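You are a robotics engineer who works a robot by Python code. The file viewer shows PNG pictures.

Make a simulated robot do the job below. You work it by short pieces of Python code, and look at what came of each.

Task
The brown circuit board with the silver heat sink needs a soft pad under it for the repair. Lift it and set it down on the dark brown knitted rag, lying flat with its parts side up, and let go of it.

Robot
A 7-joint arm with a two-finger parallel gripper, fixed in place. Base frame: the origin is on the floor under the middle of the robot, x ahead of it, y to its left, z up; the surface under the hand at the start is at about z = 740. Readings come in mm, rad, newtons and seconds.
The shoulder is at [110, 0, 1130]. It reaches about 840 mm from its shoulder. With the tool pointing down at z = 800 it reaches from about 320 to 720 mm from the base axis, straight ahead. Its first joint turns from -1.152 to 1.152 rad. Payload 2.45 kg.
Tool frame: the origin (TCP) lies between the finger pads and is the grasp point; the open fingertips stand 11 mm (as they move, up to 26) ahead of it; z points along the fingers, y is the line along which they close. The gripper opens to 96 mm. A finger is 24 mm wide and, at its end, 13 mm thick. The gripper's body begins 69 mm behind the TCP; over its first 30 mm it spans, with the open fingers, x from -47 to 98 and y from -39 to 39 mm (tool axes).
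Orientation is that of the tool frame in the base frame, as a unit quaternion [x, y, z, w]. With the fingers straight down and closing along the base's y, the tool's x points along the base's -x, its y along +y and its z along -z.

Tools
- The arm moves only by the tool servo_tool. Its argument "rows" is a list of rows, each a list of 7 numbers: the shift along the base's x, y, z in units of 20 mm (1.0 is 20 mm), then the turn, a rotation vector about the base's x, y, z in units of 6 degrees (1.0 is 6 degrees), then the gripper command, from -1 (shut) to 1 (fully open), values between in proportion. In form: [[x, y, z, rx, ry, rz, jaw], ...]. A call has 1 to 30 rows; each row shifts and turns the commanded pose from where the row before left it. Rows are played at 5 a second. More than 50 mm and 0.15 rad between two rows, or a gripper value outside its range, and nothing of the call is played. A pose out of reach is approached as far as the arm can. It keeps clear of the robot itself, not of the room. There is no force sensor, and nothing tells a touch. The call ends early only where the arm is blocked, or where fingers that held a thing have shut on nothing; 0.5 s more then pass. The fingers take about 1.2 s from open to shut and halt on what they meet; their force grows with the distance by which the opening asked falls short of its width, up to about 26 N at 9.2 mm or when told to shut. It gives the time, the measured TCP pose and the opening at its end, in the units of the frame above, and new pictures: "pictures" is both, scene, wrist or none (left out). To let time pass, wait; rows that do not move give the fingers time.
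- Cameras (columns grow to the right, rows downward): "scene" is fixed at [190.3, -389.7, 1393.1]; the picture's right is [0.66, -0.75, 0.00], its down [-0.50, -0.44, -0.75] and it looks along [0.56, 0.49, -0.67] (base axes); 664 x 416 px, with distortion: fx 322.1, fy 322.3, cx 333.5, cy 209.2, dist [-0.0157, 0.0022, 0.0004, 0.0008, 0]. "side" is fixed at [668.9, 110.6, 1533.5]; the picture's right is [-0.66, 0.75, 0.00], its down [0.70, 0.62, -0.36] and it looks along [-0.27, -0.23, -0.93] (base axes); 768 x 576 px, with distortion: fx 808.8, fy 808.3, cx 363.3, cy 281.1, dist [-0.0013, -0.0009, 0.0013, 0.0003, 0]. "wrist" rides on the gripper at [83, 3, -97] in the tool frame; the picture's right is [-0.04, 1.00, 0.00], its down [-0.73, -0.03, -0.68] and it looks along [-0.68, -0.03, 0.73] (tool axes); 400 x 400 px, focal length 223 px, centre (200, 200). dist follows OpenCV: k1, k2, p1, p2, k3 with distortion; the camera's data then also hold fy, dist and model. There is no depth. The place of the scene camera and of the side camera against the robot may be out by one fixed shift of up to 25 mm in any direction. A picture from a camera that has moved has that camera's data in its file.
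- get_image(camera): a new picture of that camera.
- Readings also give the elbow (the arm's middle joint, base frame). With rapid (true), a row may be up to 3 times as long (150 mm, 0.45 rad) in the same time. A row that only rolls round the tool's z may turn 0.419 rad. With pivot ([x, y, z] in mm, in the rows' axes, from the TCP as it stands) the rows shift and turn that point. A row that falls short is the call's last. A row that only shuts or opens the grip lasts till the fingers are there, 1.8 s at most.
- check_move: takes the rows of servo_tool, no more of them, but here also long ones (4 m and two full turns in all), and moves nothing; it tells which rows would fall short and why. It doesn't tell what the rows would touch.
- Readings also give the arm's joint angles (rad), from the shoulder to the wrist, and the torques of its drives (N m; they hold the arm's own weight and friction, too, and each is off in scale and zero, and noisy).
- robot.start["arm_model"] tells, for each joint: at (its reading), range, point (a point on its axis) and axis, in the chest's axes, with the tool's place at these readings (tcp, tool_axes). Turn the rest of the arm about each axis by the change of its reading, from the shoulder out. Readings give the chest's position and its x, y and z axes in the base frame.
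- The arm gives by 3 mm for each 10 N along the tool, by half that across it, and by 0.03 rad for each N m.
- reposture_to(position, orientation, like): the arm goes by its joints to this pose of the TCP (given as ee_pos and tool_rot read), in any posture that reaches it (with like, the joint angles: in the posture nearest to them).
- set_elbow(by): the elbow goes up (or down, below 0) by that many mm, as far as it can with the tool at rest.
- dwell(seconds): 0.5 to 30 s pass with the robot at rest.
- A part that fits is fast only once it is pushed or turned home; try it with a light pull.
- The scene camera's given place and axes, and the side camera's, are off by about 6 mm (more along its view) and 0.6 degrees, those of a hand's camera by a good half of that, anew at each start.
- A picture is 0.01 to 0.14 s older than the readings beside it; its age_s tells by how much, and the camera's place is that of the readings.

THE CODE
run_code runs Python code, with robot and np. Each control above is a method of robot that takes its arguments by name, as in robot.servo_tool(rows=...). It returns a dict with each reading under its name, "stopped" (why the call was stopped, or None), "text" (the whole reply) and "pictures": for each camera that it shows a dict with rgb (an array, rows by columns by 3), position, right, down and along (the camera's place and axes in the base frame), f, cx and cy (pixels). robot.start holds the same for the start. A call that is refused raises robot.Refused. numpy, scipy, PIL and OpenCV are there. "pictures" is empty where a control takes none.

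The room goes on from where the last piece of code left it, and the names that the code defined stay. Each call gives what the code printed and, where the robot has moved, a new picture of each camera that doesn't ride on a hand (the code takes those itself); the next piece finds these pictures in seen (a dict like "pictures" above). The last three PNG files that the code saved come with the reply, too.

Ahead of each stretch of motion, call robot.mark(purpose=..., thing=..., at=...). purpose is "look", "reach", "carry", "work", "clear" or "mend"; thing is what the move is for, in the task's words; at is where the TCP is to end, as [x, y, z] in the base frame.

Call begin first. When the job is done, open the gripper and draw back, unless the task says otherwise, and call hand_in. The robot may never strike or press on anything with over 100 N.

Request:
begin()

```text
The code runs in /workdir/runs/start0.
clock: 0.0
ee_pos: [432.8, 144.5, 969.7]
tool_rot: [0.0, 1.0, 0.0, 0.0]
width: 96.0
joint angles: [-0.4, 0.426, 0.024, 2.094, -0.017, 0.62, 0.436]
joint torques: [-0.58, -8.84, -0.07, -3.47, 0.0, 0.0, -0.06]
elbow: [255.1, 62.6, 1411.3]
chest position: [108.1, -0.1, 1130.8]
chest axes: [[1.0, 0.0, 0.0], [0.0, 1.0, 0.0], [0.0, 0.0, 1.0]]
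at 0 s; pictures: scene, side
```

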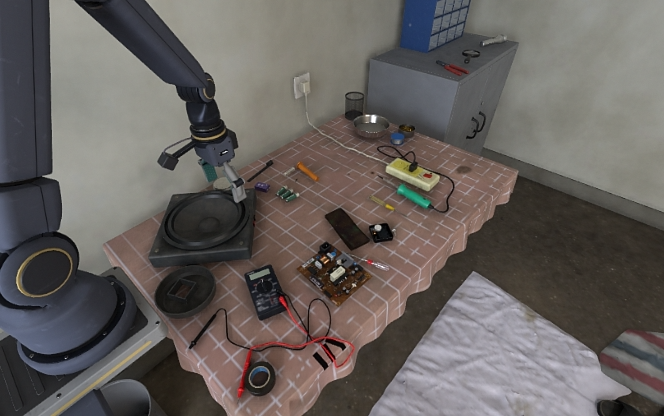

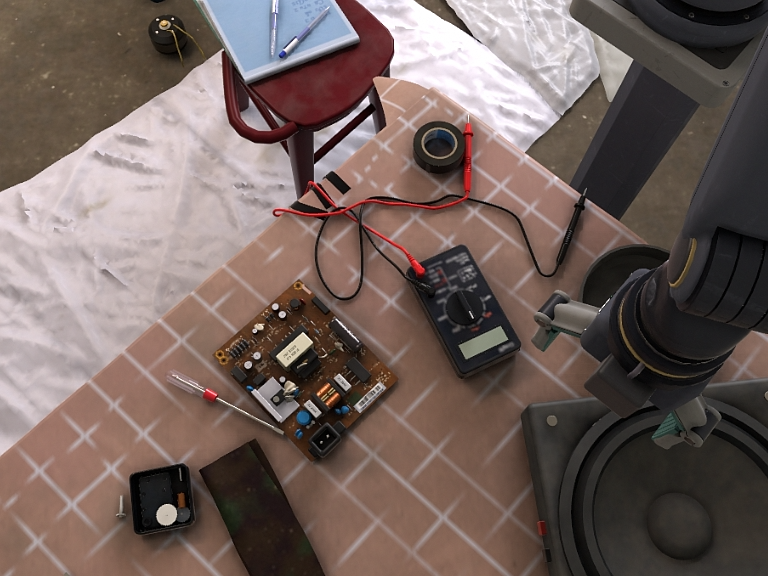

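```python
from PIL import Image
import cv2
print(robot.start.keys())
print(robot.start['arm_model'])
P={}
for c in ['scene','side','wrist']:
    r=robot.get_image(camera=c)
    P[c]=r['pictures'][c]
    print(c,{k:v for k,v in P[c].items() if k!='rgb'})
def crop(p,box,s,name):
    im=Image.fromarray(p['rgb']).crop(box)
    im=im.resize((im.width*s,im.height*s),Image.BICUBIC); im.save(name)
crop(P['side'],(150,250,430,576),4,'a.png')
crop(P['scene'],(280,190,410,320),8,'b.png')
crop(P['wrist'],(0,0,400,400),2,'c.png')
```

```text
dict_keys(['stopped', 'text', 'clock', 'ee_pos', 'tool_rot', 'width', 'joint angles', 'joint torques', 'elbow', 'chest position', 'chest axes', 'pictures', 'arm_model'])
{'at': [-0.39951, 0.42638, 0.02461, 2.09509, -0.01745, 0.62029, 0.43616], 'range': [[-1.11701, 1.11701], [-1.46608, 2.05949], [-2.56563, 2.56563], [0.03491, 2.56563], [-2.86234, 2.86234], [-2.00713, 2.00713], [-3.00197, 3.00197]], 'point': [[0.0, 0.0, -116.0], [0.0, 0.0, 0.0], [36.9, 15.6, 88.1], [145.9, 62.3, 282.0], [216.7, 94.8, 220.7], [323.4, 144.5, 56.0], [323.4, 144.5, -9.0]], 'axis': [[0.0, 0.0, -1.0], [-0.389, 0.9212, 0.0], [0.381, 0.1609, 0.9105], [-0.4095, 0.9122, 0.0102], [0.5269, 0.2456, -0.8137], [-0.4224, 0.9064, 0.0001], [0.0, 0.0001, -1.0]], 'slides': [False, False, False, False, False, False, False], 'tcp': [323.4, 144.6, -160.6], 'tool_axes': [[-1.0, 0.0, 0.0], [0.0, 1.0, 0.0001], [0.0, 0.0001, -1.0]]}
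scene {'position': array([ 190.3, -389.7, 1393.1]), 'right': array([ 0.6587, -0.7524,  0.    ]), 'down': array([-0.5015, -0.439 , -0.7455]), 'along': array([ 0.561 ,  0.4911, -0.6665]), 'f': 322.1, 'cx': 333.5, 'cy': 209.2, 'fy': 322.3, 'dist': array([-0.0157,  0.0022,  0.0004,  0.0008,  0.    ]), 'model': 'radial', 'age_s': 0.025}
side {'position': array([ 668.9,  110.6, 1533.5]), 'right': array([-0.6604,  0.7509,  0.    ]), 'down': array([ 0.7019,  0.6173, -0.3554]), 'along': array([-0.2669, -0.2347, -0.9347]), 'f': 808.8, 'cx': 363.3, 'cy': 281.1, 'fy': 808.3, 'dist': array([-0.0013, -0.0009,  0.0013,  0.0003,  0.    ]), 'model': 'radial', 'age_s': 0.081}
wrist {'position': array([ 350.6,  147.5, 1067.3]), 'right': array([ 3.990e-02,  9.992e-01, -6.000e-04]), 'down': array([ 0.733 , -0.0289,  0.6797]), 'along': array([ 0.6791, -0.0276, -0.7336]), 'f': 223.1, 'cx': 200.0, 'cy': 200.0, 'age_s': 0.052}
at 0 s; pictures: a.png, b.png, c.png
```

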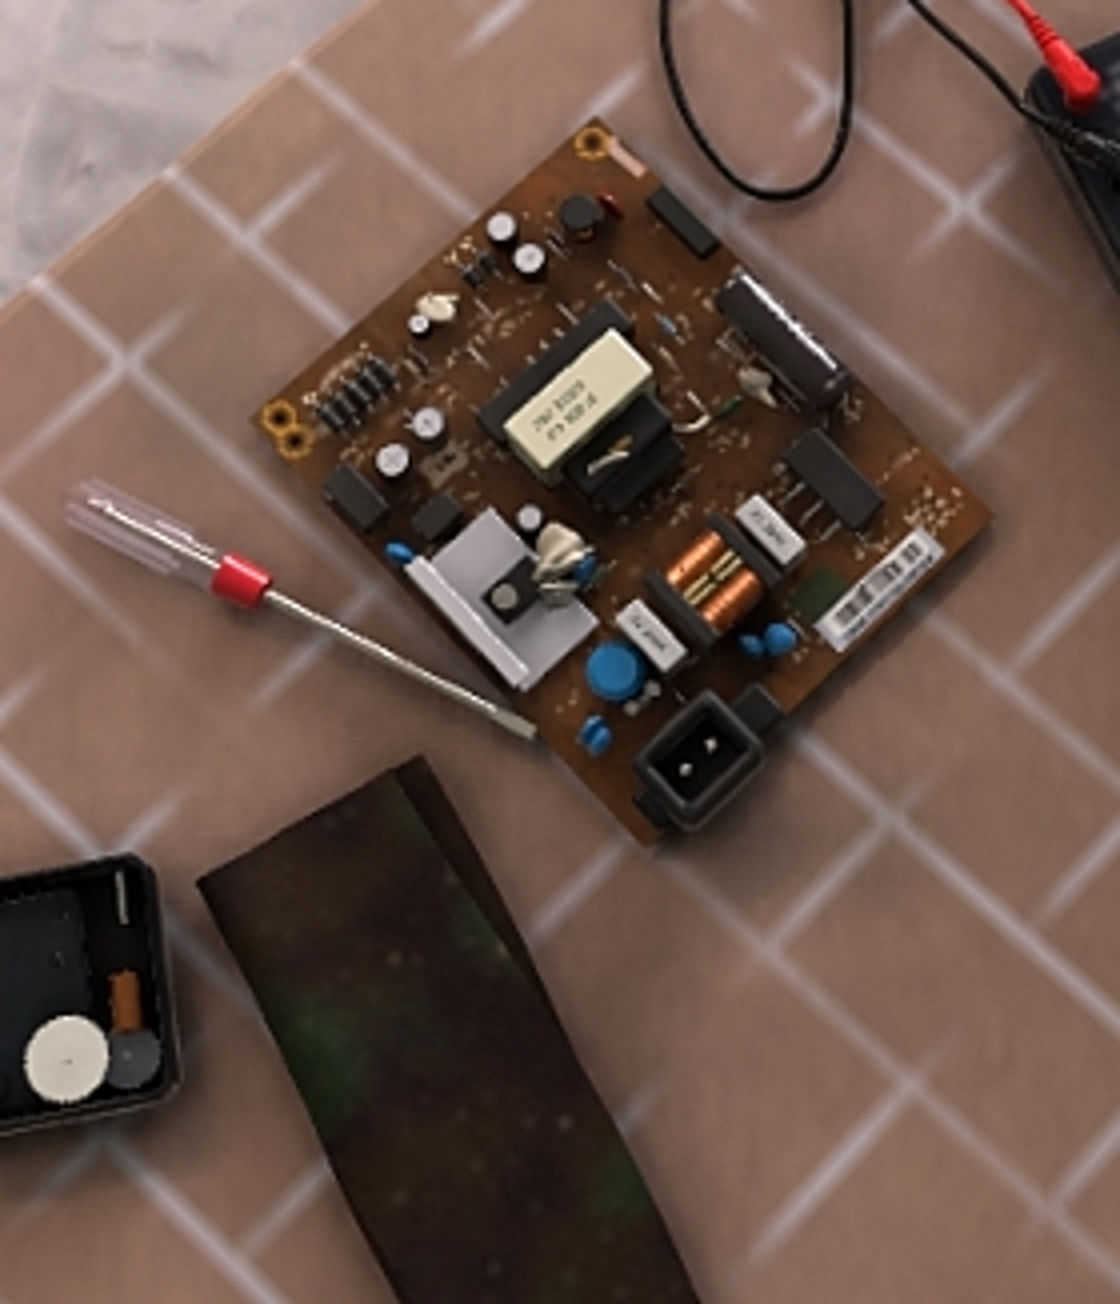

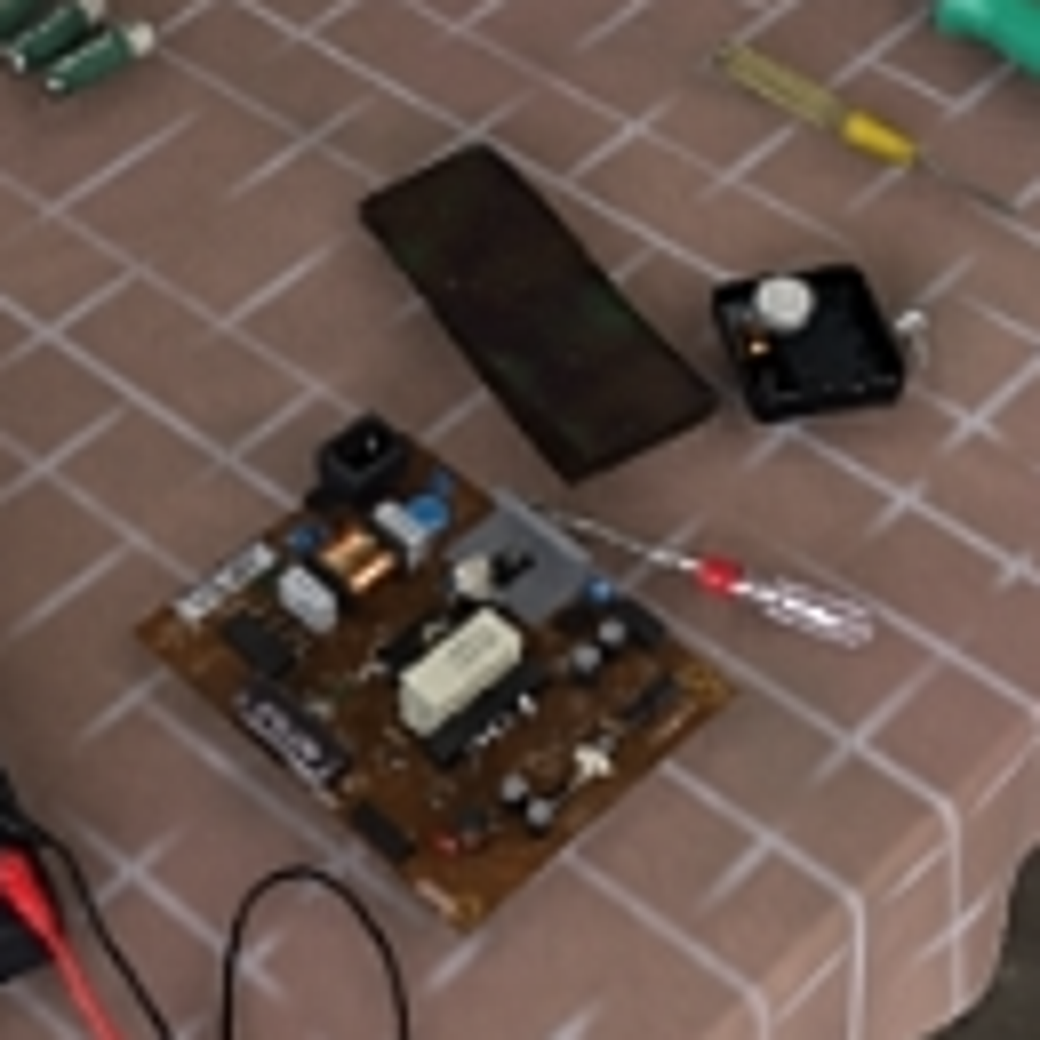

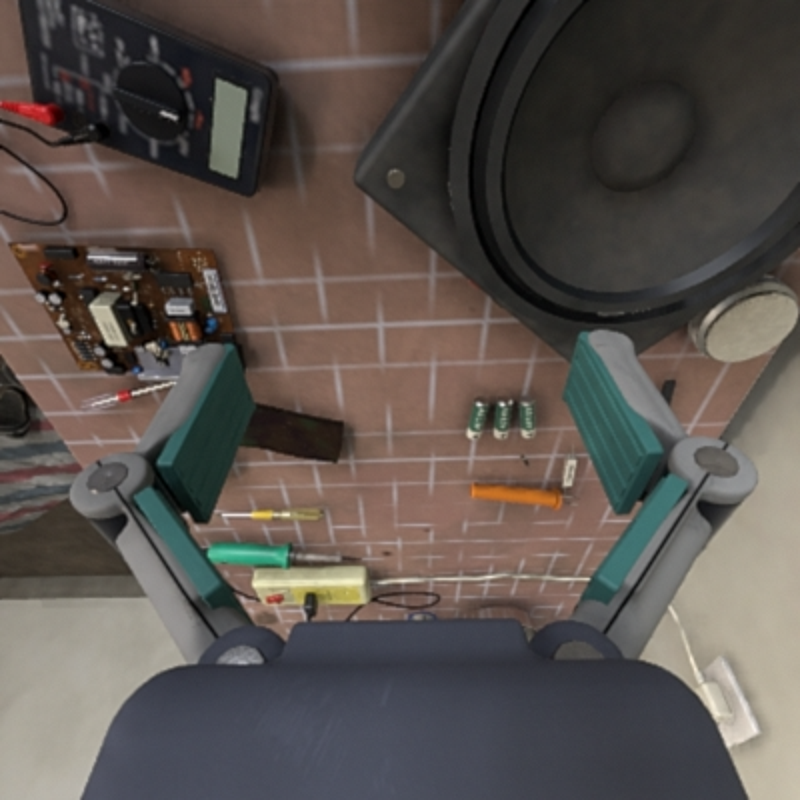

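```python
def ray(p,u,v):
    K=np.array([[p['f'],0,p['cx']],[0,p.get('fy',p['f']),p['cy']],[0,0,1]])
    d=p.get('dist',np.zeros(5))
    x,y=cv2.undistortPoints(np.array([[[u,v]]],float),K,np.array(d,float))[0,0]
    r=x*p['right']+y*p['down']+p['along']
    return np.array(p['position'],float),r/np.linalg.norm(r)
def onz(p,u,v,z):
    o,r=ray(p,u,v); return o+r*(z-o[2])/r[2]
def tri(*rs):
    A=np.zeros((3,3));b=np.zeros(3)
    for o,r in rs:
        M=np.eye(3)-np.outer(r,r);A+=M;b+=M@o
    X=np.linalg.solve(A,b)
    return X,[round(float(np.linalg.norm(np.cross(X-o,r))),1) for o,r in rs]
def proj(p,X):
    d=np.array(X,float)-p['position']
    c=np.array([d@p['right'],d@p['down'],d@p['along']])
    K=np.array([[p['f'],0,p['cx']],[0,p.get('fy',p['f']),p['cy']],[0,0,1]])
    return cv2.projectPoints(c[None],np.zeros(3),np.zeros(3),K,np.array(p.get('dist',np.zeros(5)),float))[0][0,0]
np.set_printoptions(precision=1,suppress=True)
sd=lambda x,y:(150+x/4-.5,250+y/4-.5)
sc=lambda x,y:(280+x/8-.5,190+y/8-.5)
wr=lambda x,y:(x/2-.5,y/2-.5)
F={'cornerA':(sd(597,117),sc(465,932),wr(9,243)),
'cornerB':(sd(249,416),sc(738,688),wr(80,369)),
'cornerC':(sd(647,848),None,None),
'cornerD':(sd(993,519),sc(134,632),wr(216,250)),
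'red':(sd(242,580),sc(718,575),wr(124,396)),
'rag1':(sd(423,754),sc(574,484),None),
'rag2':(sd(196,881),sc(720,405),None),
'rag3':(None,sc(360,210),wr(344,422)),
'rag4':(None,sc(483,143),wr(338,462)),
'gear':(sd(66,1059),sc(785,298),None),
'blue':(sd(614,671),sc(428,508),None),
't1':(sd(612,328),sc(420,706),wr(88,305)),
't2':(sd(503,424),sc(520,632),wr(106,343)),
't3':(sd(543,471),sc(487,606),wr(127,344)),
't4':(sd(653,374),sc(400,682),wr(112,303)),
}
for k,v in F.items():
    rs=[ray(P[c],*q) for c,q in zip(['side','scene','wrist'],v) if q]
    print(k, tri(*rs) if len(rs)>1 else '', tri(*rs[:2]) if len(rs)>2 else '',[onz(P[c],*q,742) for c,q in zip(['side','scene','wrist'],v) if q])
crop(P['side'],(255,315,335,390),12,'a.png')
crop(P['scene'],(320,255,360,295),24,'b.png')
crop(P['wrist'],(0,110,130,210),8,'c.png')
```

```text
cornerA (array([ 484.3, -139.9,  753.1]), [4.5, 6.2, 9.5]) (array([ 489.5, -137.9,  754.2]), [1.5, 1.5]) [array([ 485.6, -140.7,  742. ]), array([ 496.3, -134.2,  742. ]), array([ 479. , -151.6,  742. ])]
cornerB (array([ 600.7, -150. ,  753.9]), [4.0, 6.5, 9.5]) (array([ 605.1, -147.4,  757.1]), [1.1, 1.1]) [array([ 603.1, -151.6,  742. ]), array([ 616. , -142.4,  742. ]), array([ 599.3, -162.2,  742. ])]
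cornerC   [array([615.9,  -2.9, 742. ])]
cornerD (array([497.5,   6.1, 748.7]), [3.5, 6.8, 9.4]) (array([502.2,   7.7, 752.4]), [1.2, 1.2]) [array([499.1,   7.1, 742. ]), array([508.2,  13.2, 742. ]), array([490.6,   1.6, 742. ])]
red (array([ 630.9, -121.3,  757.1]), [4.7, 5.5, 9.2]) (array([ 635.2, -118.3,  759. ]), [0.6, 0.6]) [array([ 634.1, -122.9,  742. ]), array([ 647.6, -111.4,  742. ]), array([ 634.3, -136.8,  742. ])]
rag1 (array([637.1, -57.8, 754.4]), [1.7, 1.7])  [array([635.3, -59.2, 742. ]), array([647.1, -52.5, 742. ])]
rag2 (array([693.4, -75.6, 759. ]), [1.0, 1.0])  [array([693.3, -79. , 742. ]), array([707.7, -67.8, 742. ])]
rag3 (array([680.1,  77.4, 752.7]), [8.4, 8.4])  [array([698.8,  91. , 742. ]), array([679.1,  74.9, 742. ])]
rag4 (array([734.8,  64.3, 757.9]), [6.9, 6.9])  [array([757.4,  80.9, 742. ]), array([743.5,  59.8, 742. ])]
gear (array([740.8, -67.3, 768.2]), [1.1, 1.1])  [array([742.5, -72.5, 742. ]), array([764.8, -54.4, 742. ])]
blue (array([592.6, -34.6, 764. ]), [1.0, 1.0])  [array([589.7, -38. , 742. ]), array([607.3, -22.9, 742. ])]
t1 (array([525.2, -92. , 772.6]), [5.8, 4.8, 9.3]) (array([530.2, -89.2, 773.3]), [1.3, 1.3]) [array([525.4, -98.4, 742. ]), array([546.3, -73.1, 742. ]), array([ 533.1, -119.7,  742. ])]
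t2 (array([562. , -96.4, 772.4]), [4.9, 6.8, 10.6]) (array([567.2, -93.5, 775.3]), [0.8, 0.8]) [array([ 562.2, -101.8,  742. ]), array([588.2, -78.1, 742. ]), array([ 571.3, -123.5,  742. ])]
t3 (array([564.4, -81.5, 770.4]), [4.5, 6.6, 10.0]) (array([569.2, -78.8, 773.4]), [1.0, 1.0]) [array([564.4, -85.9, 742. ]), array([589.2, -63.7, 742. ]), array([ 573.1, -105.4,  742. ])]
t4 (array([528.1, -78.3, 767.2]), [4.3, 6.3, 9.7]) (array([533. , -76. , 769.9]), [0.8, 0.8]) [array([527.5, -82.2, 742. ]), array([549. , -62.5, 742. ]), array([532.1, -98.9, 742. ])]
at 0 s; pictures: a.png, b.png, c.png
```

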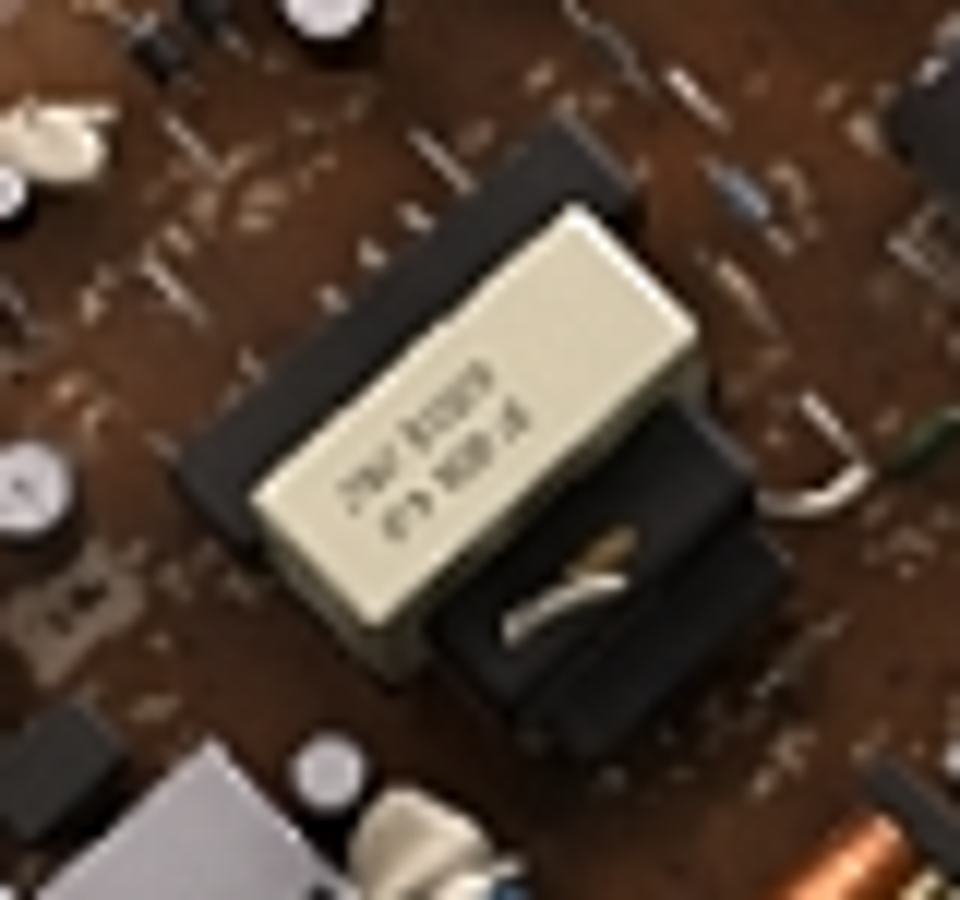

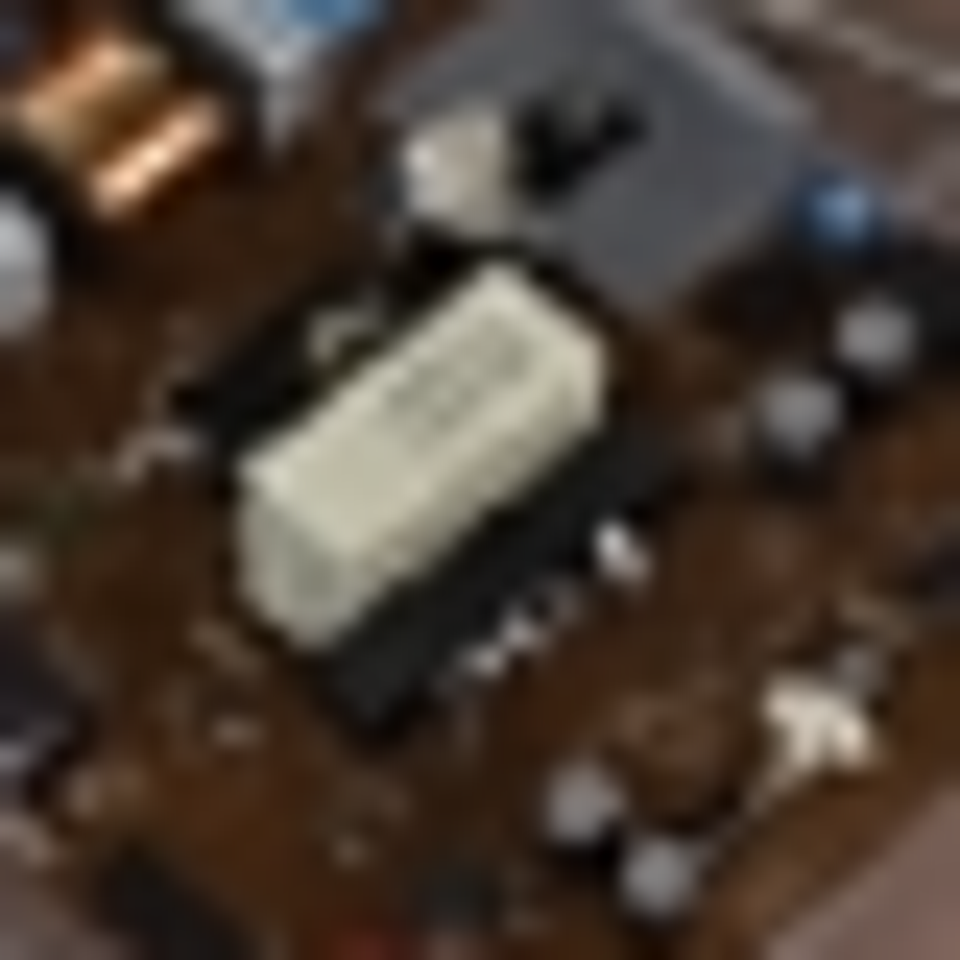

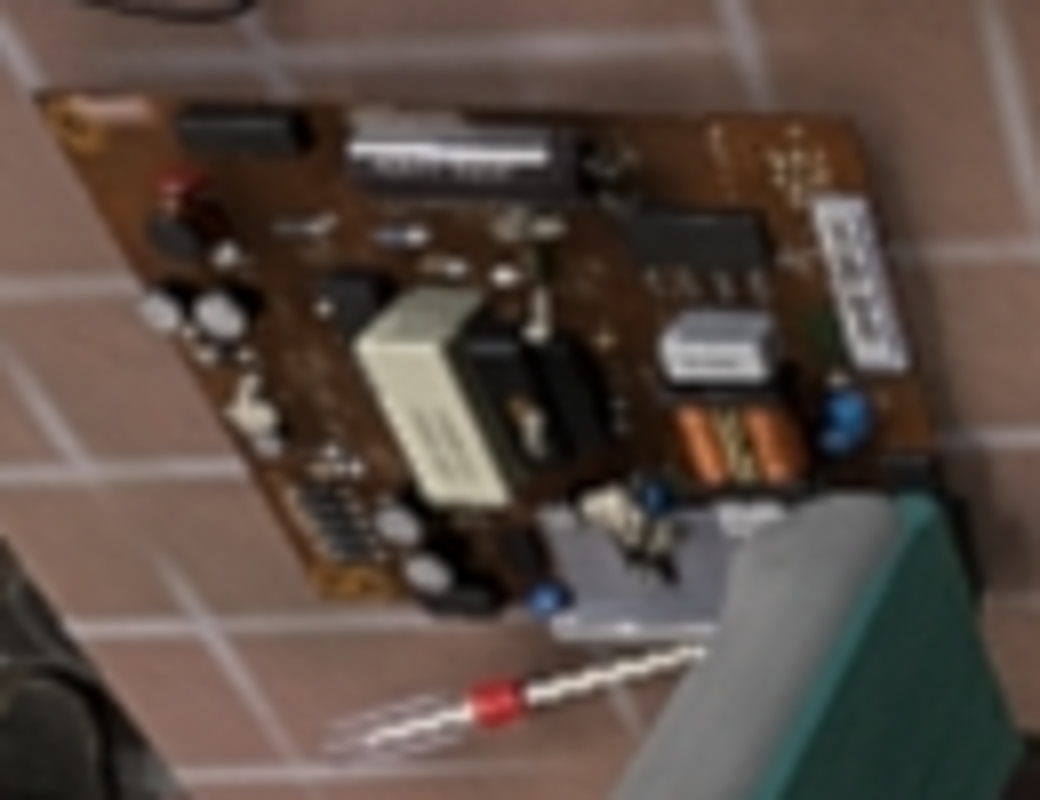

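```python
crop(P['side'],(400,220,768,576),3,'a.png')
crop(P['scene'],(140,130,340,330),6,'b.png')
crop(P['wrist'],(0,0,400,320),3,'c.png')
```

```text
at 0 s; pictures: a.png, b.png, c.png
```

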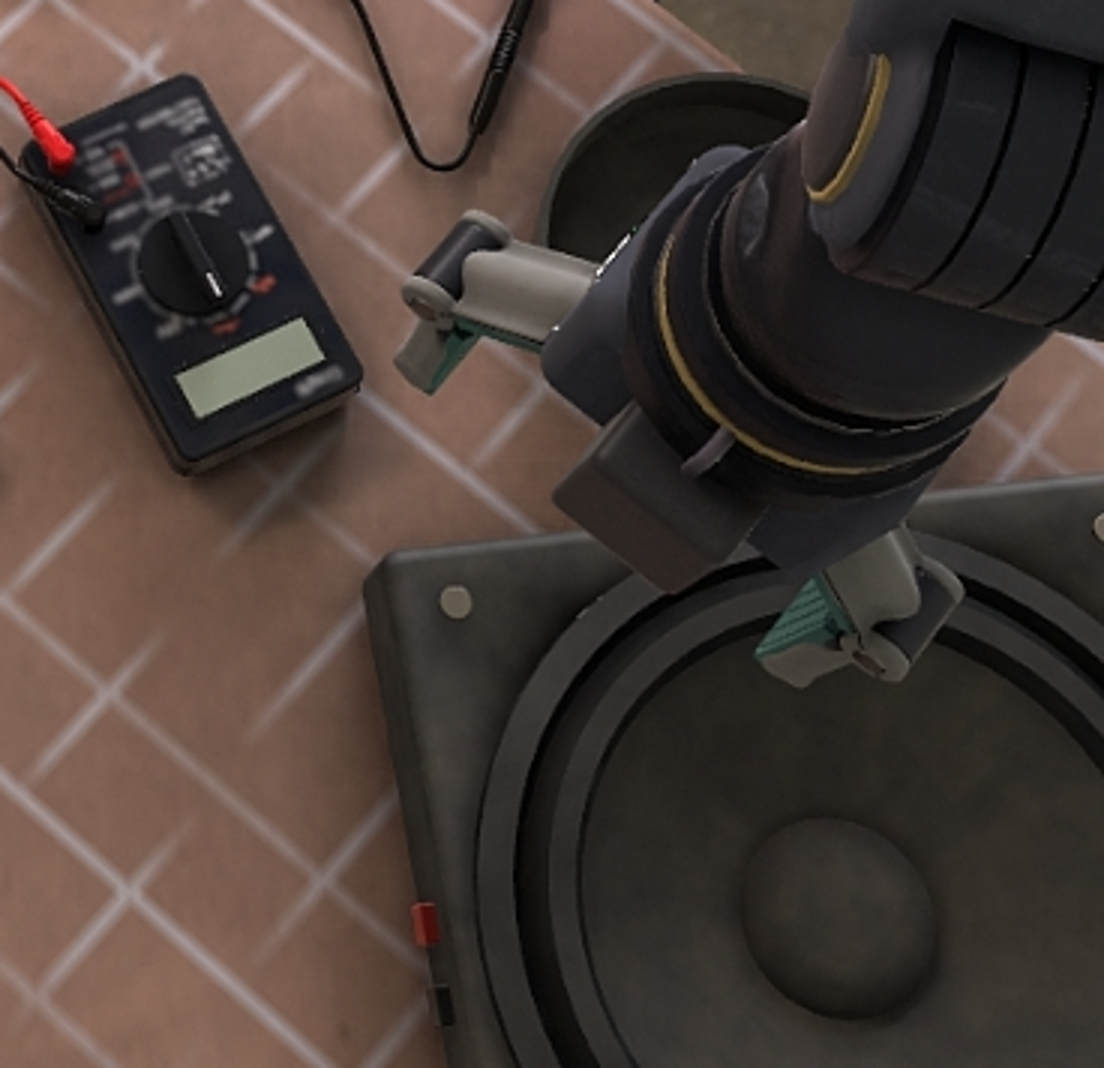

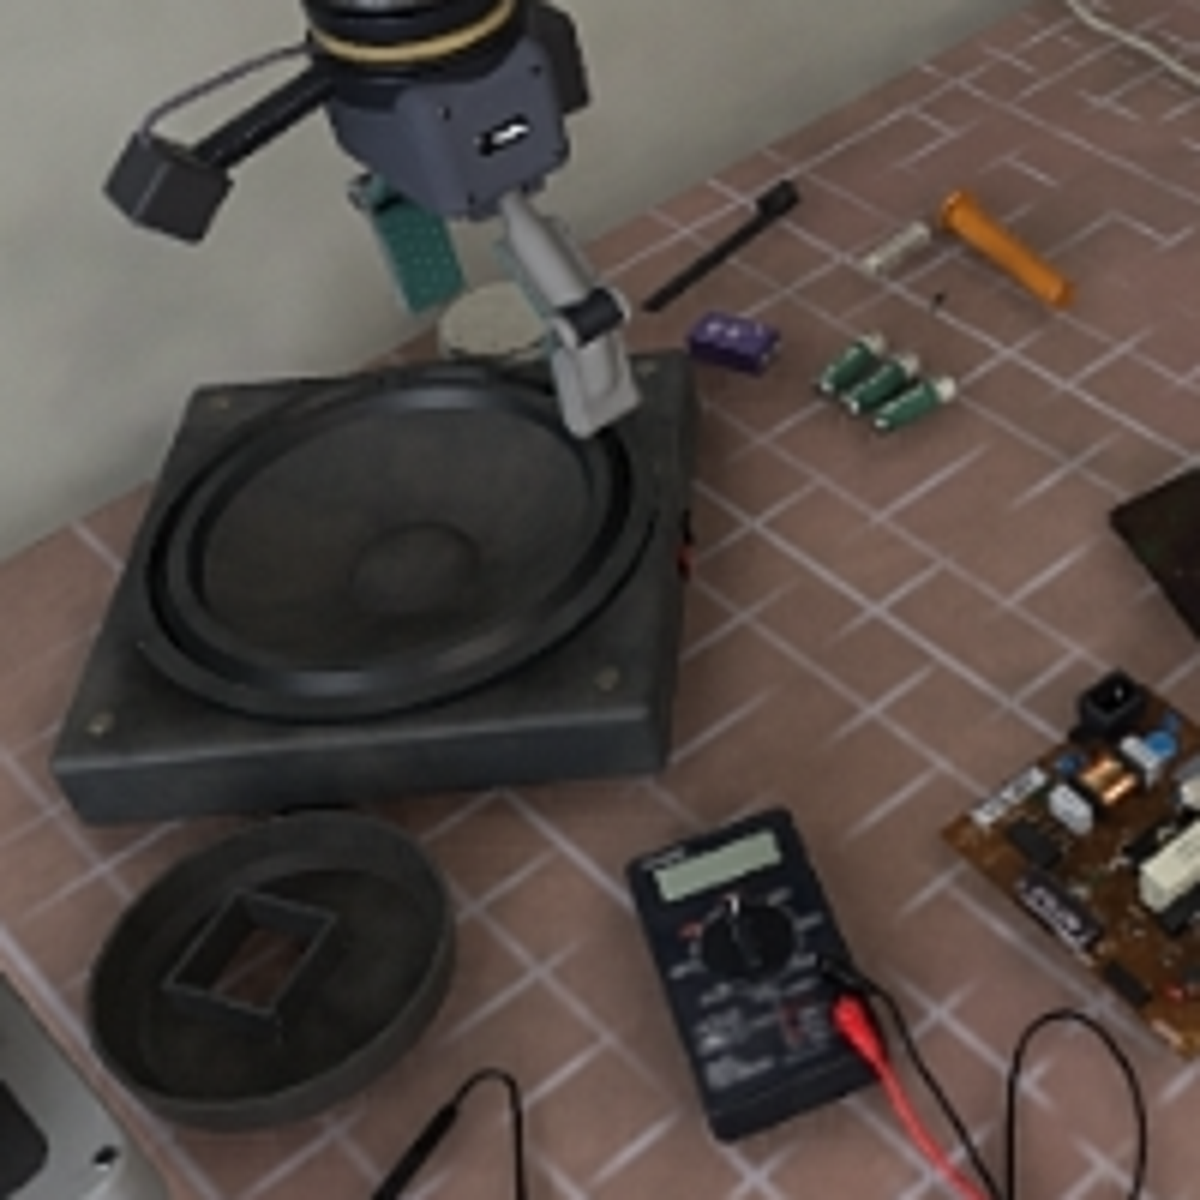

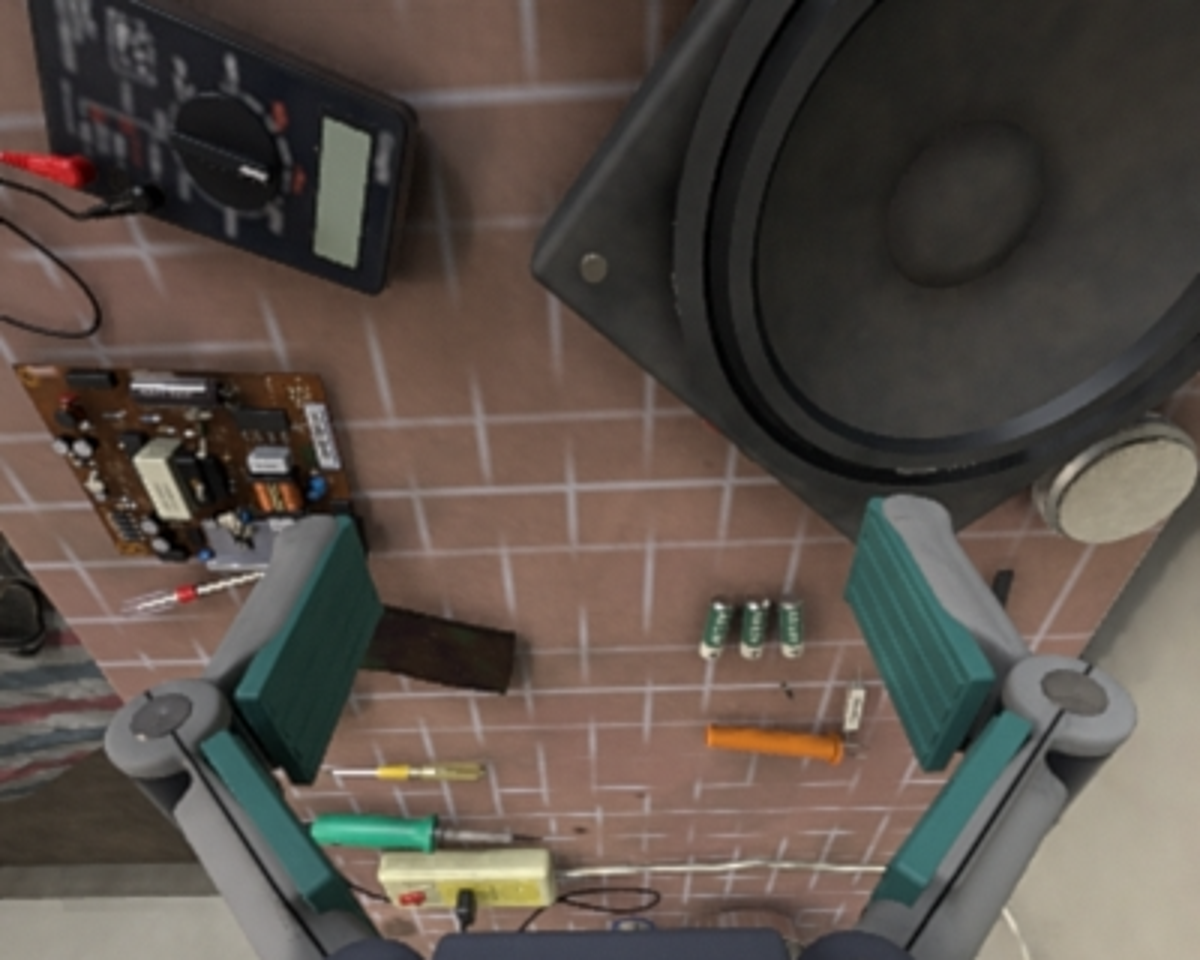

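```python
from scipy.optimize import least_squares
from scipy.spatial.transform import Rotation as Rot
sd2=lambda x,y:(400+x/3-.5,220+y/3-.5)
sc2=lambda x,y:(140+x/6-.5,130+y/6-.5)
wr2=lambda x,y:(x/3-.5,y/3-.5)
sd3=lambda x,y:(255+x/12-.5,315+y/12-.5)
sc3=lambda x,y:(320+x/24-.5,255+y/24-.5)
wr3=lambda x,y:(x/8-.5,110+y/8-.5)
F.update({'t1':(sd3(574,203),sc3(335,550),wr3(356,342)),
't2':(sd3(250,497),sc3(603,352),wr3(428,503)),
't3':(sd3(372,627),sc3(500,262),wr3(511,503)),
't4':(sd3(699,330),sc3(243,468),wr3(440,343)),
'cornerA':(sd(597,117),sc(465,932),wr3(36,92)),
'cornerB':(sd(249,416),sc(738,688),wr3(316,600)),
'cornerD':(sd(993,519),sc(134,632),wr3(853,117)),
'd1':(sd2(177,376),sc2(771,831),wr2(313,252)),
'd2':(sd2(301,318),sc2(655,872),wr2(324,117)),
'd3':(sd2(325,358),None,wr2(372,135)),
'd4':(sd2(199,418),None,wr2(357,268)),
'screw':(sd2(455,602),sc2(606,679),wr2(593,267)),
'knob':(sd2(214,286),sc2(735,905),wr2(254,174)),
'bat1':(None,sc2(945,387),wr2(709,652)),
'bat3':(None,sc2(873,343),wr2(792,650)),
'nail':(None,sc2(938,301),wr2(787,690)),
'x1':(sd2(128,890),sc2(875,608),wr2(572,485)),
'fR+':(sd2(757,655),sc2(466,287),wr2(845,595)),
'fR-':(None,sc2(414,313),wr2(870,499)),
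'fL+':(sd2(432,394),None,wr2(383,607)),
})
F['d1']=(sd2(177,376),sc2(782,860),wr2(313,252))
F['d2']=(sd2(301,318),sc2(666,902),wr2(324,117))
F['d3']=(sd2(325,358),sc2(655,872),wr2(372,135))
F['d4']=(sd2(199,418),sc2(771,831),wr2(357,268))
OBS={k:{c:q for c,q in zip(['side','scene','wrist'],v) if q} for k,v in F.items()}
known={'fR+':[443.8,192.5,958.7],'fR-':[421.8,192.5,958.7],'fL+':[443.8,96.5,958.7]}
def adj(p,dt,dr,shift=0):
    B=np.array([p['right'],p['down'],p['along']]).T
    B2=B@Rot.from_rotvec(dr).as_matrix()
    q=dict(p);q['position']=p['position']+B@dt+shift;q['right'],q['down'],q['along']=B2.T
    return q
def cams(x):
    C={'side':adj(P['side'],x[3:6],x[6:9],x[:3]),'scene':adj(P['scene'],x[9:12],x[12:15],x[:3])}
    for c in P:
        if c.startswith('wrist'): C[c]=adj(P[c],x[15:18],x[18:21])
    return C
def bundle():
    ks=[k for k in OBS if len(OBS[k])>1]
    X0=np.array([tri(*[ray(P[c],*q) for c,q in OBS[k].items()])[0] for k in ks])
    sig=np.array([13]*3+[3.5,3.5,6]+[.007]*3+[3.5,3.5,6]+[.007]*3+[2,2,3]+[.004]*3)
    def res(x):
        C=cams(x);X=x[21:].reshape(-1,3);r=[x[:21]/sig]
        for k,Xk in zip(ks,X):
            for c,q in OBS[k].items(): r.append((proj(C[c],Xk)-q)/(1.2 if k in known else .5))
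            if k in known: r.append((Xk-known[k])/1.5)
        return np.concatenate(r)
    s=least_squares(res,np.r_[np.zeros(21),X0.ravel()],loss='soft_l1',x_scale=np.r_[sig,np.ones(X0.size)])
    C=cams(s.x);X=dict(zip(ks,s.x[21:].reshape(-1,3)))
    print(s.x[:21]/sig, s.x[:3])
    for k in ks: print(k,X[k],[proj(C[c],X[k])-q for c,q in OBS[k].items()])
    return C,X,s.x[:21]
C,X,xc=bundle()
def ortho(p,z,x0,x1,y0,y1,s=3,gam=.7):
    xs=np.arange(x1,x0,-1/s);ys=np.arange(y1,y0,-1/s)
    G=np.stack(np.meshgrid(xs,ys,indexing='ij'),-1);G=np.concatenate([G,np.full(G.shape[:2]+(1,),z)],-1)
    d=G-p['position'];c=np.stack([d@p['right'],d@p['down'],d@p['along']],-1).reshape(-1,3)
    K=np.array([[p['f'],0,p['cx']],[0,p.get('fy',p['f']),p['cy']],[0,0,1]])
    uv=cv2.projectPoints(c,np.zeros(3),np.zeros(3),K,np.array(p.get('dist',np.zeros(5)),float))[0].reshape(G.shape[0],G.shape[1],2).astype(np.float32)
    im=cv2.remap(p['rgb'],uv[...,0],uv[...,1],cv2.INTER_CUBIC)
    im=(255*(im/255.)**gam).astype(np.uint8)
    for x in range(int(np.ceil(x0/50)*50),x1,50):
        for y in range(int(np.ceil(y0/50)*50),y1,50):
            pt=(int((y1-y)*s),int((x1-x)*s));cv2.drawMarker(im,pt,(0,255,255),cv2.MARKER_CROSS,8);cv2.putText(im,f'{x},{y}',(pt[0]+3,pt[1]-3),0,.35,(255,255,0))
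    return im
Image.fromarray(ortho(C['side'],744,460,800,-180,120)).save('a.png')
Image.fromarray(ortho(C['scene'],744,460,800,-180,120)).save('b.png')
```

```text
[-1.  -0.4  0.3 -0.  -0.1  0.2 -0.3 -0.  -0.8 -0.1 -0.1 -0.3 -1.7 -0.2
  0.3 -0.5 -2.2  1.1 -0.2 -0.2  0.2] [-13.1  -5.4   4. ]
cornerA [ 474.1 -145.1  745.6] [array([-0.1,  0.3]), array([-0.1, -0. ]), array([-0.3, -0.1])]
cornerB [ 591.2 -154.9  747.4] [array([ 0. , -0.1]), array([0. , 0.1]), array([0.1, 0.1])]
cornerD [485.9   2.  743.8] [array([-0.1, -0.2]), array([-0.2,  0.1]), array([0.3, 0.1])]
red [ 621.9 -125.7  749.8] [array([ 0. , -0.3]), array([ 0.4, -0.1]), array([0.7, 0. ])]
rag1 [622.9 -63.5 744.2] [array([-0.1,  0. ]), array([-0.5,  0. ])]
rag2 [680.7 -82.  748.3] [array([0., 0.]), array([ 0., -0.])]
rag3 [671.4  75.2 744.6] [array([-0.1,  0.8]), array([0.1, 0.4])]
rag4 [726.1  62.  750.7] [array([-0. ,  0.1]), array([0. , 0.1])]
gear [728.8 -73.3 757. ] [array([-0., -0.]), array([-0.1,  0. ])]
blue [578.1 -40.6 754.6] [array([ 0., -0.]), array([ 0., -0.])]
t1 [516.7 -97.6 765. ] [array([0.3, 0.1]), array([0.6, 0.2]), array([-0.1,  0.1])]
t2 [ 552.8 -100.6  765.7] [array([-0.1, -0.3]), array([ 0.2, -0.4]), array([ 0.3, -0.2])]
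t3 [554.2 -85.4 764.8] [array([0. , 0.1]), array([ 0. , -0.1]), array([-0.2, -0.1])]
t4 [517.9 -82.7 764.1] [array([0.1, 0.2]), array([0.1, 0.1]), array([-0.3,  0. ])]
d1 [424.9  26.9 767.5] [array([-0.3, -0.3]), array([-0.2, -0.3]), array([ 0.4, -0.1])]
d2 [381.5  45.1 766.6] [array([-0. , -0.3]), array([-0.1,  0.2]), array([0.3, 0.2])]
d3 [387.4  60.2 766.3] [array([0.2, 0.3]), array([-0.2,  0.2]), array([-0.4,  0.1])]
d4 [431.5  41.9 767.1] [array([-0.1,  0.4]), array([-0.3, -0.4]), array([-0.4, -0.3])]
screw [429.7 139.8 786.8] [array([ 0.1, -0.1]), array([0.4, 0.1]), array([0.1, 0. ])]
knob [395.8  17.7 776.9] [array([-0.2, -0.1]), array([ 0. , -0.3]), array([ 0.2, -0.2])]
bat1 [687.1 205.5 750.8] [array([ 0.1, -0.3]), array([-0.1, -0.2])]
bat3 [687.5 261.7 750.7] [array([ 0.1, -0.3]), array([-0.1, -0.2])]
nail [740.7 268.  742.8] [array([-0. ,  0.3]), array([0.1, 0.2])]
x1 [557.7 120.  740.4] [array([0.3, 0.2]), array([0.1, 0.6]), array([-0.6,  0.3])]
fR+ [444.3 192.7 959.4] [array([0. , 0.1]), array([-0.1, -0.4]), array([-0.2, -0.4])]
fR- [421.5 192.9 958.7] [array([-0.1,  0.2]), array([-0.1,  0.1])]
fL+ [444.2  96.4 959.2] [array([-0., -0.]), array([ 0.1, -0.2])]
at 0 s; pictures: a.png, b.png
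```

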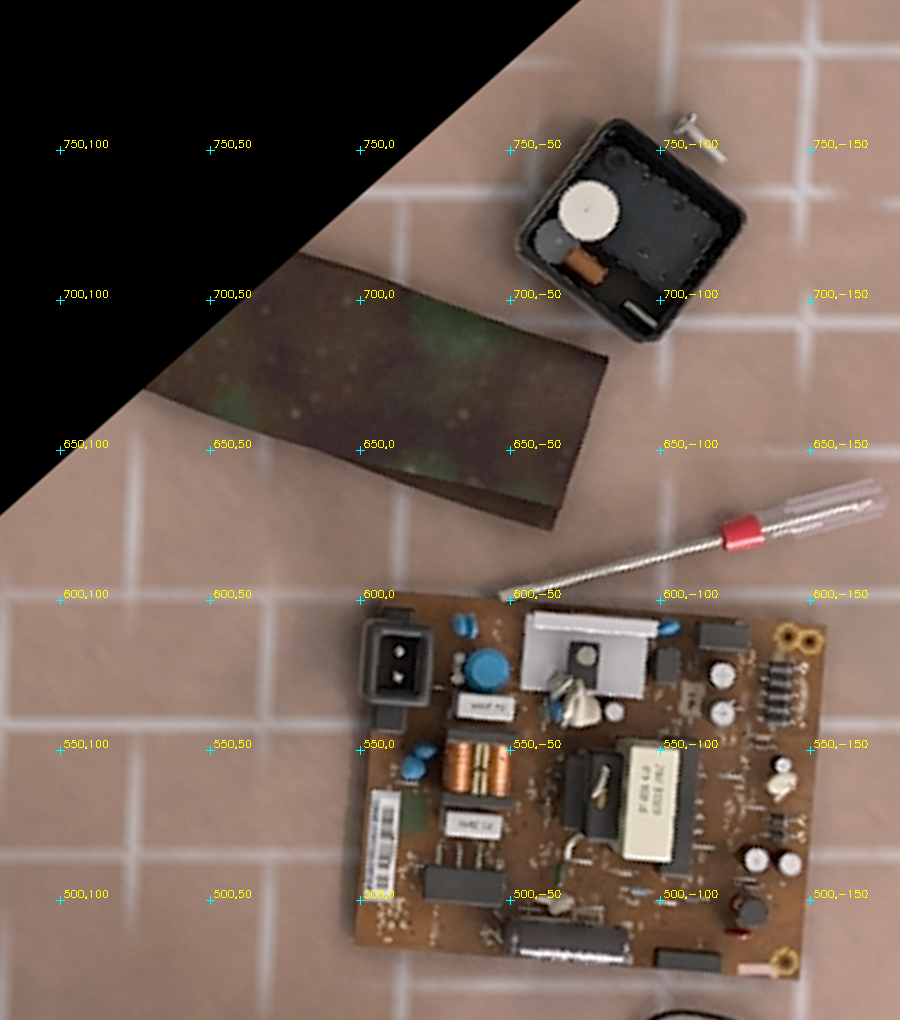

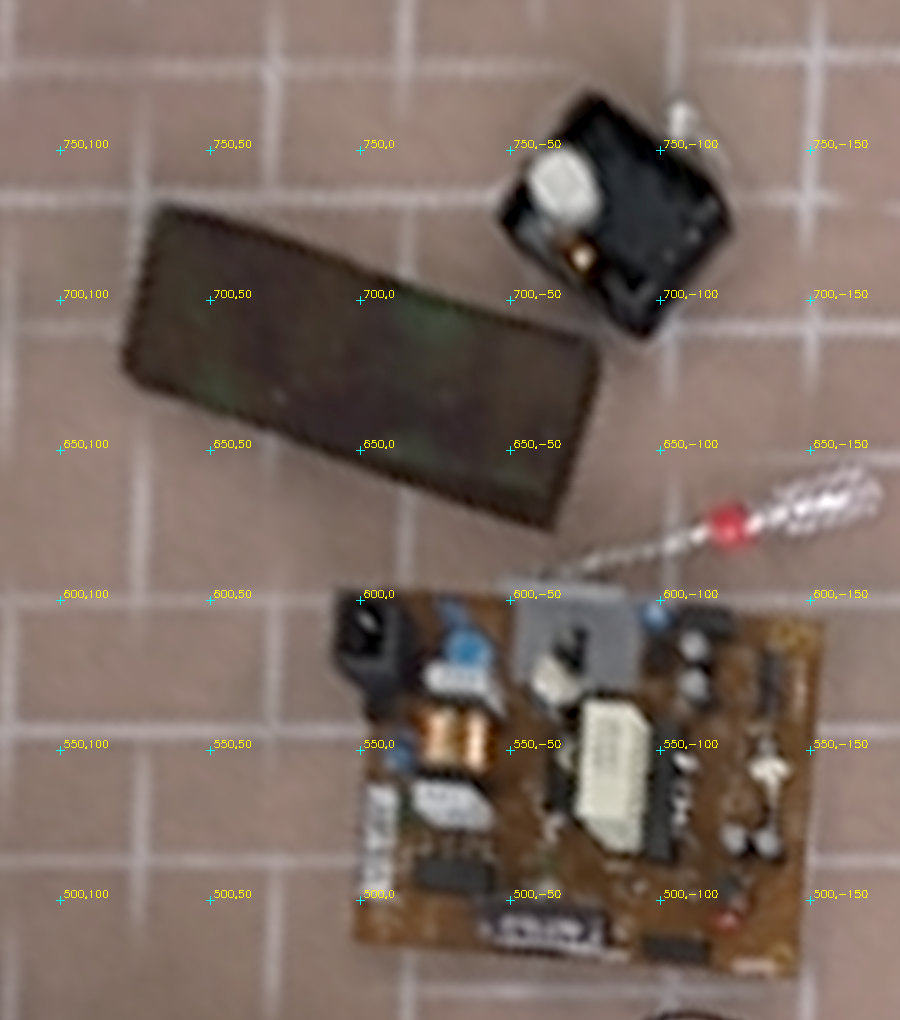

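```python
print(onz(C['scene'],*sc(720,55),745),onz(C['scene'],*sc(1020,210),745))
cmd={'p':np.array([432.8,144.5,969.7]),'yaw':0.,'w':96.}
def mkrows(pts):
    rows=[];p,y=cmd['p'],cmd['yaw']
    for q,yy,w in pts:
        rows.append([*((np.array(q)-p)/20),0,0,(yy-y)/6,float(np.clip(w/48-1,-1,1))]);p,y=np.array(q,float),yy
    return [[float(a) for a in r] for r in rows]
def play(pts,pictures='both'):
    r=robot.servo_tool(rows=mkrows(pts),pictures=pictures)
    cmd.update(p=np.array(pts[-1][0],float),yaw=pts[-1][1],w=pts[-1][2])
    print(r['text']);return r
def line(p,yaw,w,n):
    s=(1-np.cos(np.pi*np.arange(1,n+1)/n))/2
    return [(cmd['p']+(np.array(p)-cmd['p'])*a,cmd['yaw']+(yaw-cmd['yaw'])*a,cmd['w']+(w-cmd['w'])*a) for a in s]
pts=line([535.3,-93,830],85.4,54,18)
ck=robot.check_move(rows=mkrows(pts+[([535.3,-93,778],85.4,54),([535.3,-93,830],85.4,54),([664,2,830],35,54),([664,2,782],35,54),([650,2,900],35,54)]))
print(ck['text'])
```

```text
[831.9  29.5 745. ] [ 833.1 -106.2  745. ]
every row is in reach
at 0 s; pictures: scene, side
```

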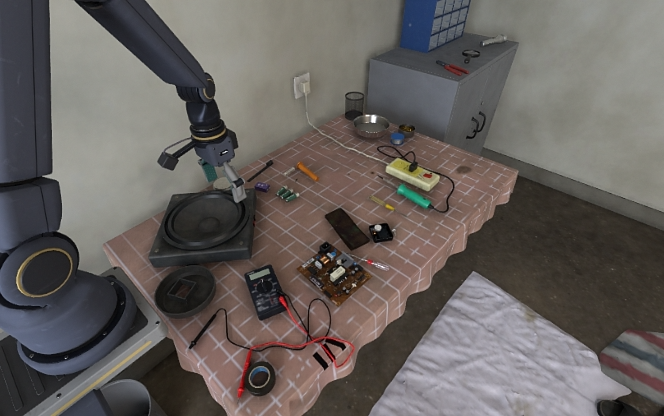

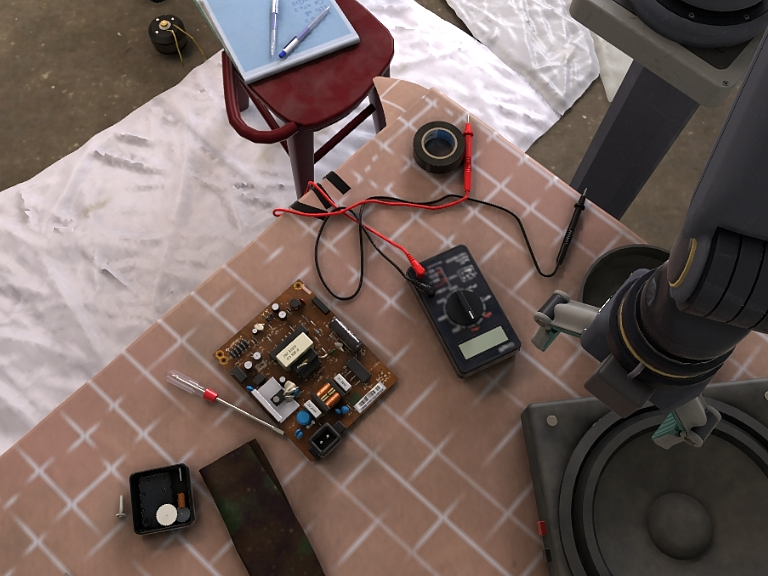

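```python
robot.mark(purpose='reach',thing='brown circuit board',at=[535.3,-93,779])
r=play(pts)
P['wrist1']=r['pictures']['wrist']
crop(P['wrist1'],(0,0,400,340),3,'a.png')
crop(r['pictures']['scene'],(280,190,410,320),8,'b.png')
crop(P['wrist1'],(130,100,270,220),8,'c.png')
r1=r
```

```text
clock: 4.0
ee_pos: [535.8, -92.9, 829.3]
tool_rot: [-0.678, 0.735, 0.001, 0.002]
width: 55.0
joint angles: [0.464, 0.969, 0.333, 1.735, -0.552, 0.531, -1.276]
joint torques: [-0.39, -12.58, 1.55, -2.5, -0.04, -0.09, -0.06]
elbow: [368.5, -117.9, 1292.7]
joints allow a turn about the tool's z of: [5.585, -2.094]
chest position: [108.1, -0.1, 1130.8]
chest axes: [[1.0, 0.0, 0.0], [0.0, 1.0, 0.0], [0.0, 0.0, 1.0]]
at 4 s; pictures: scene, side, a.png, b.png, c.png
```

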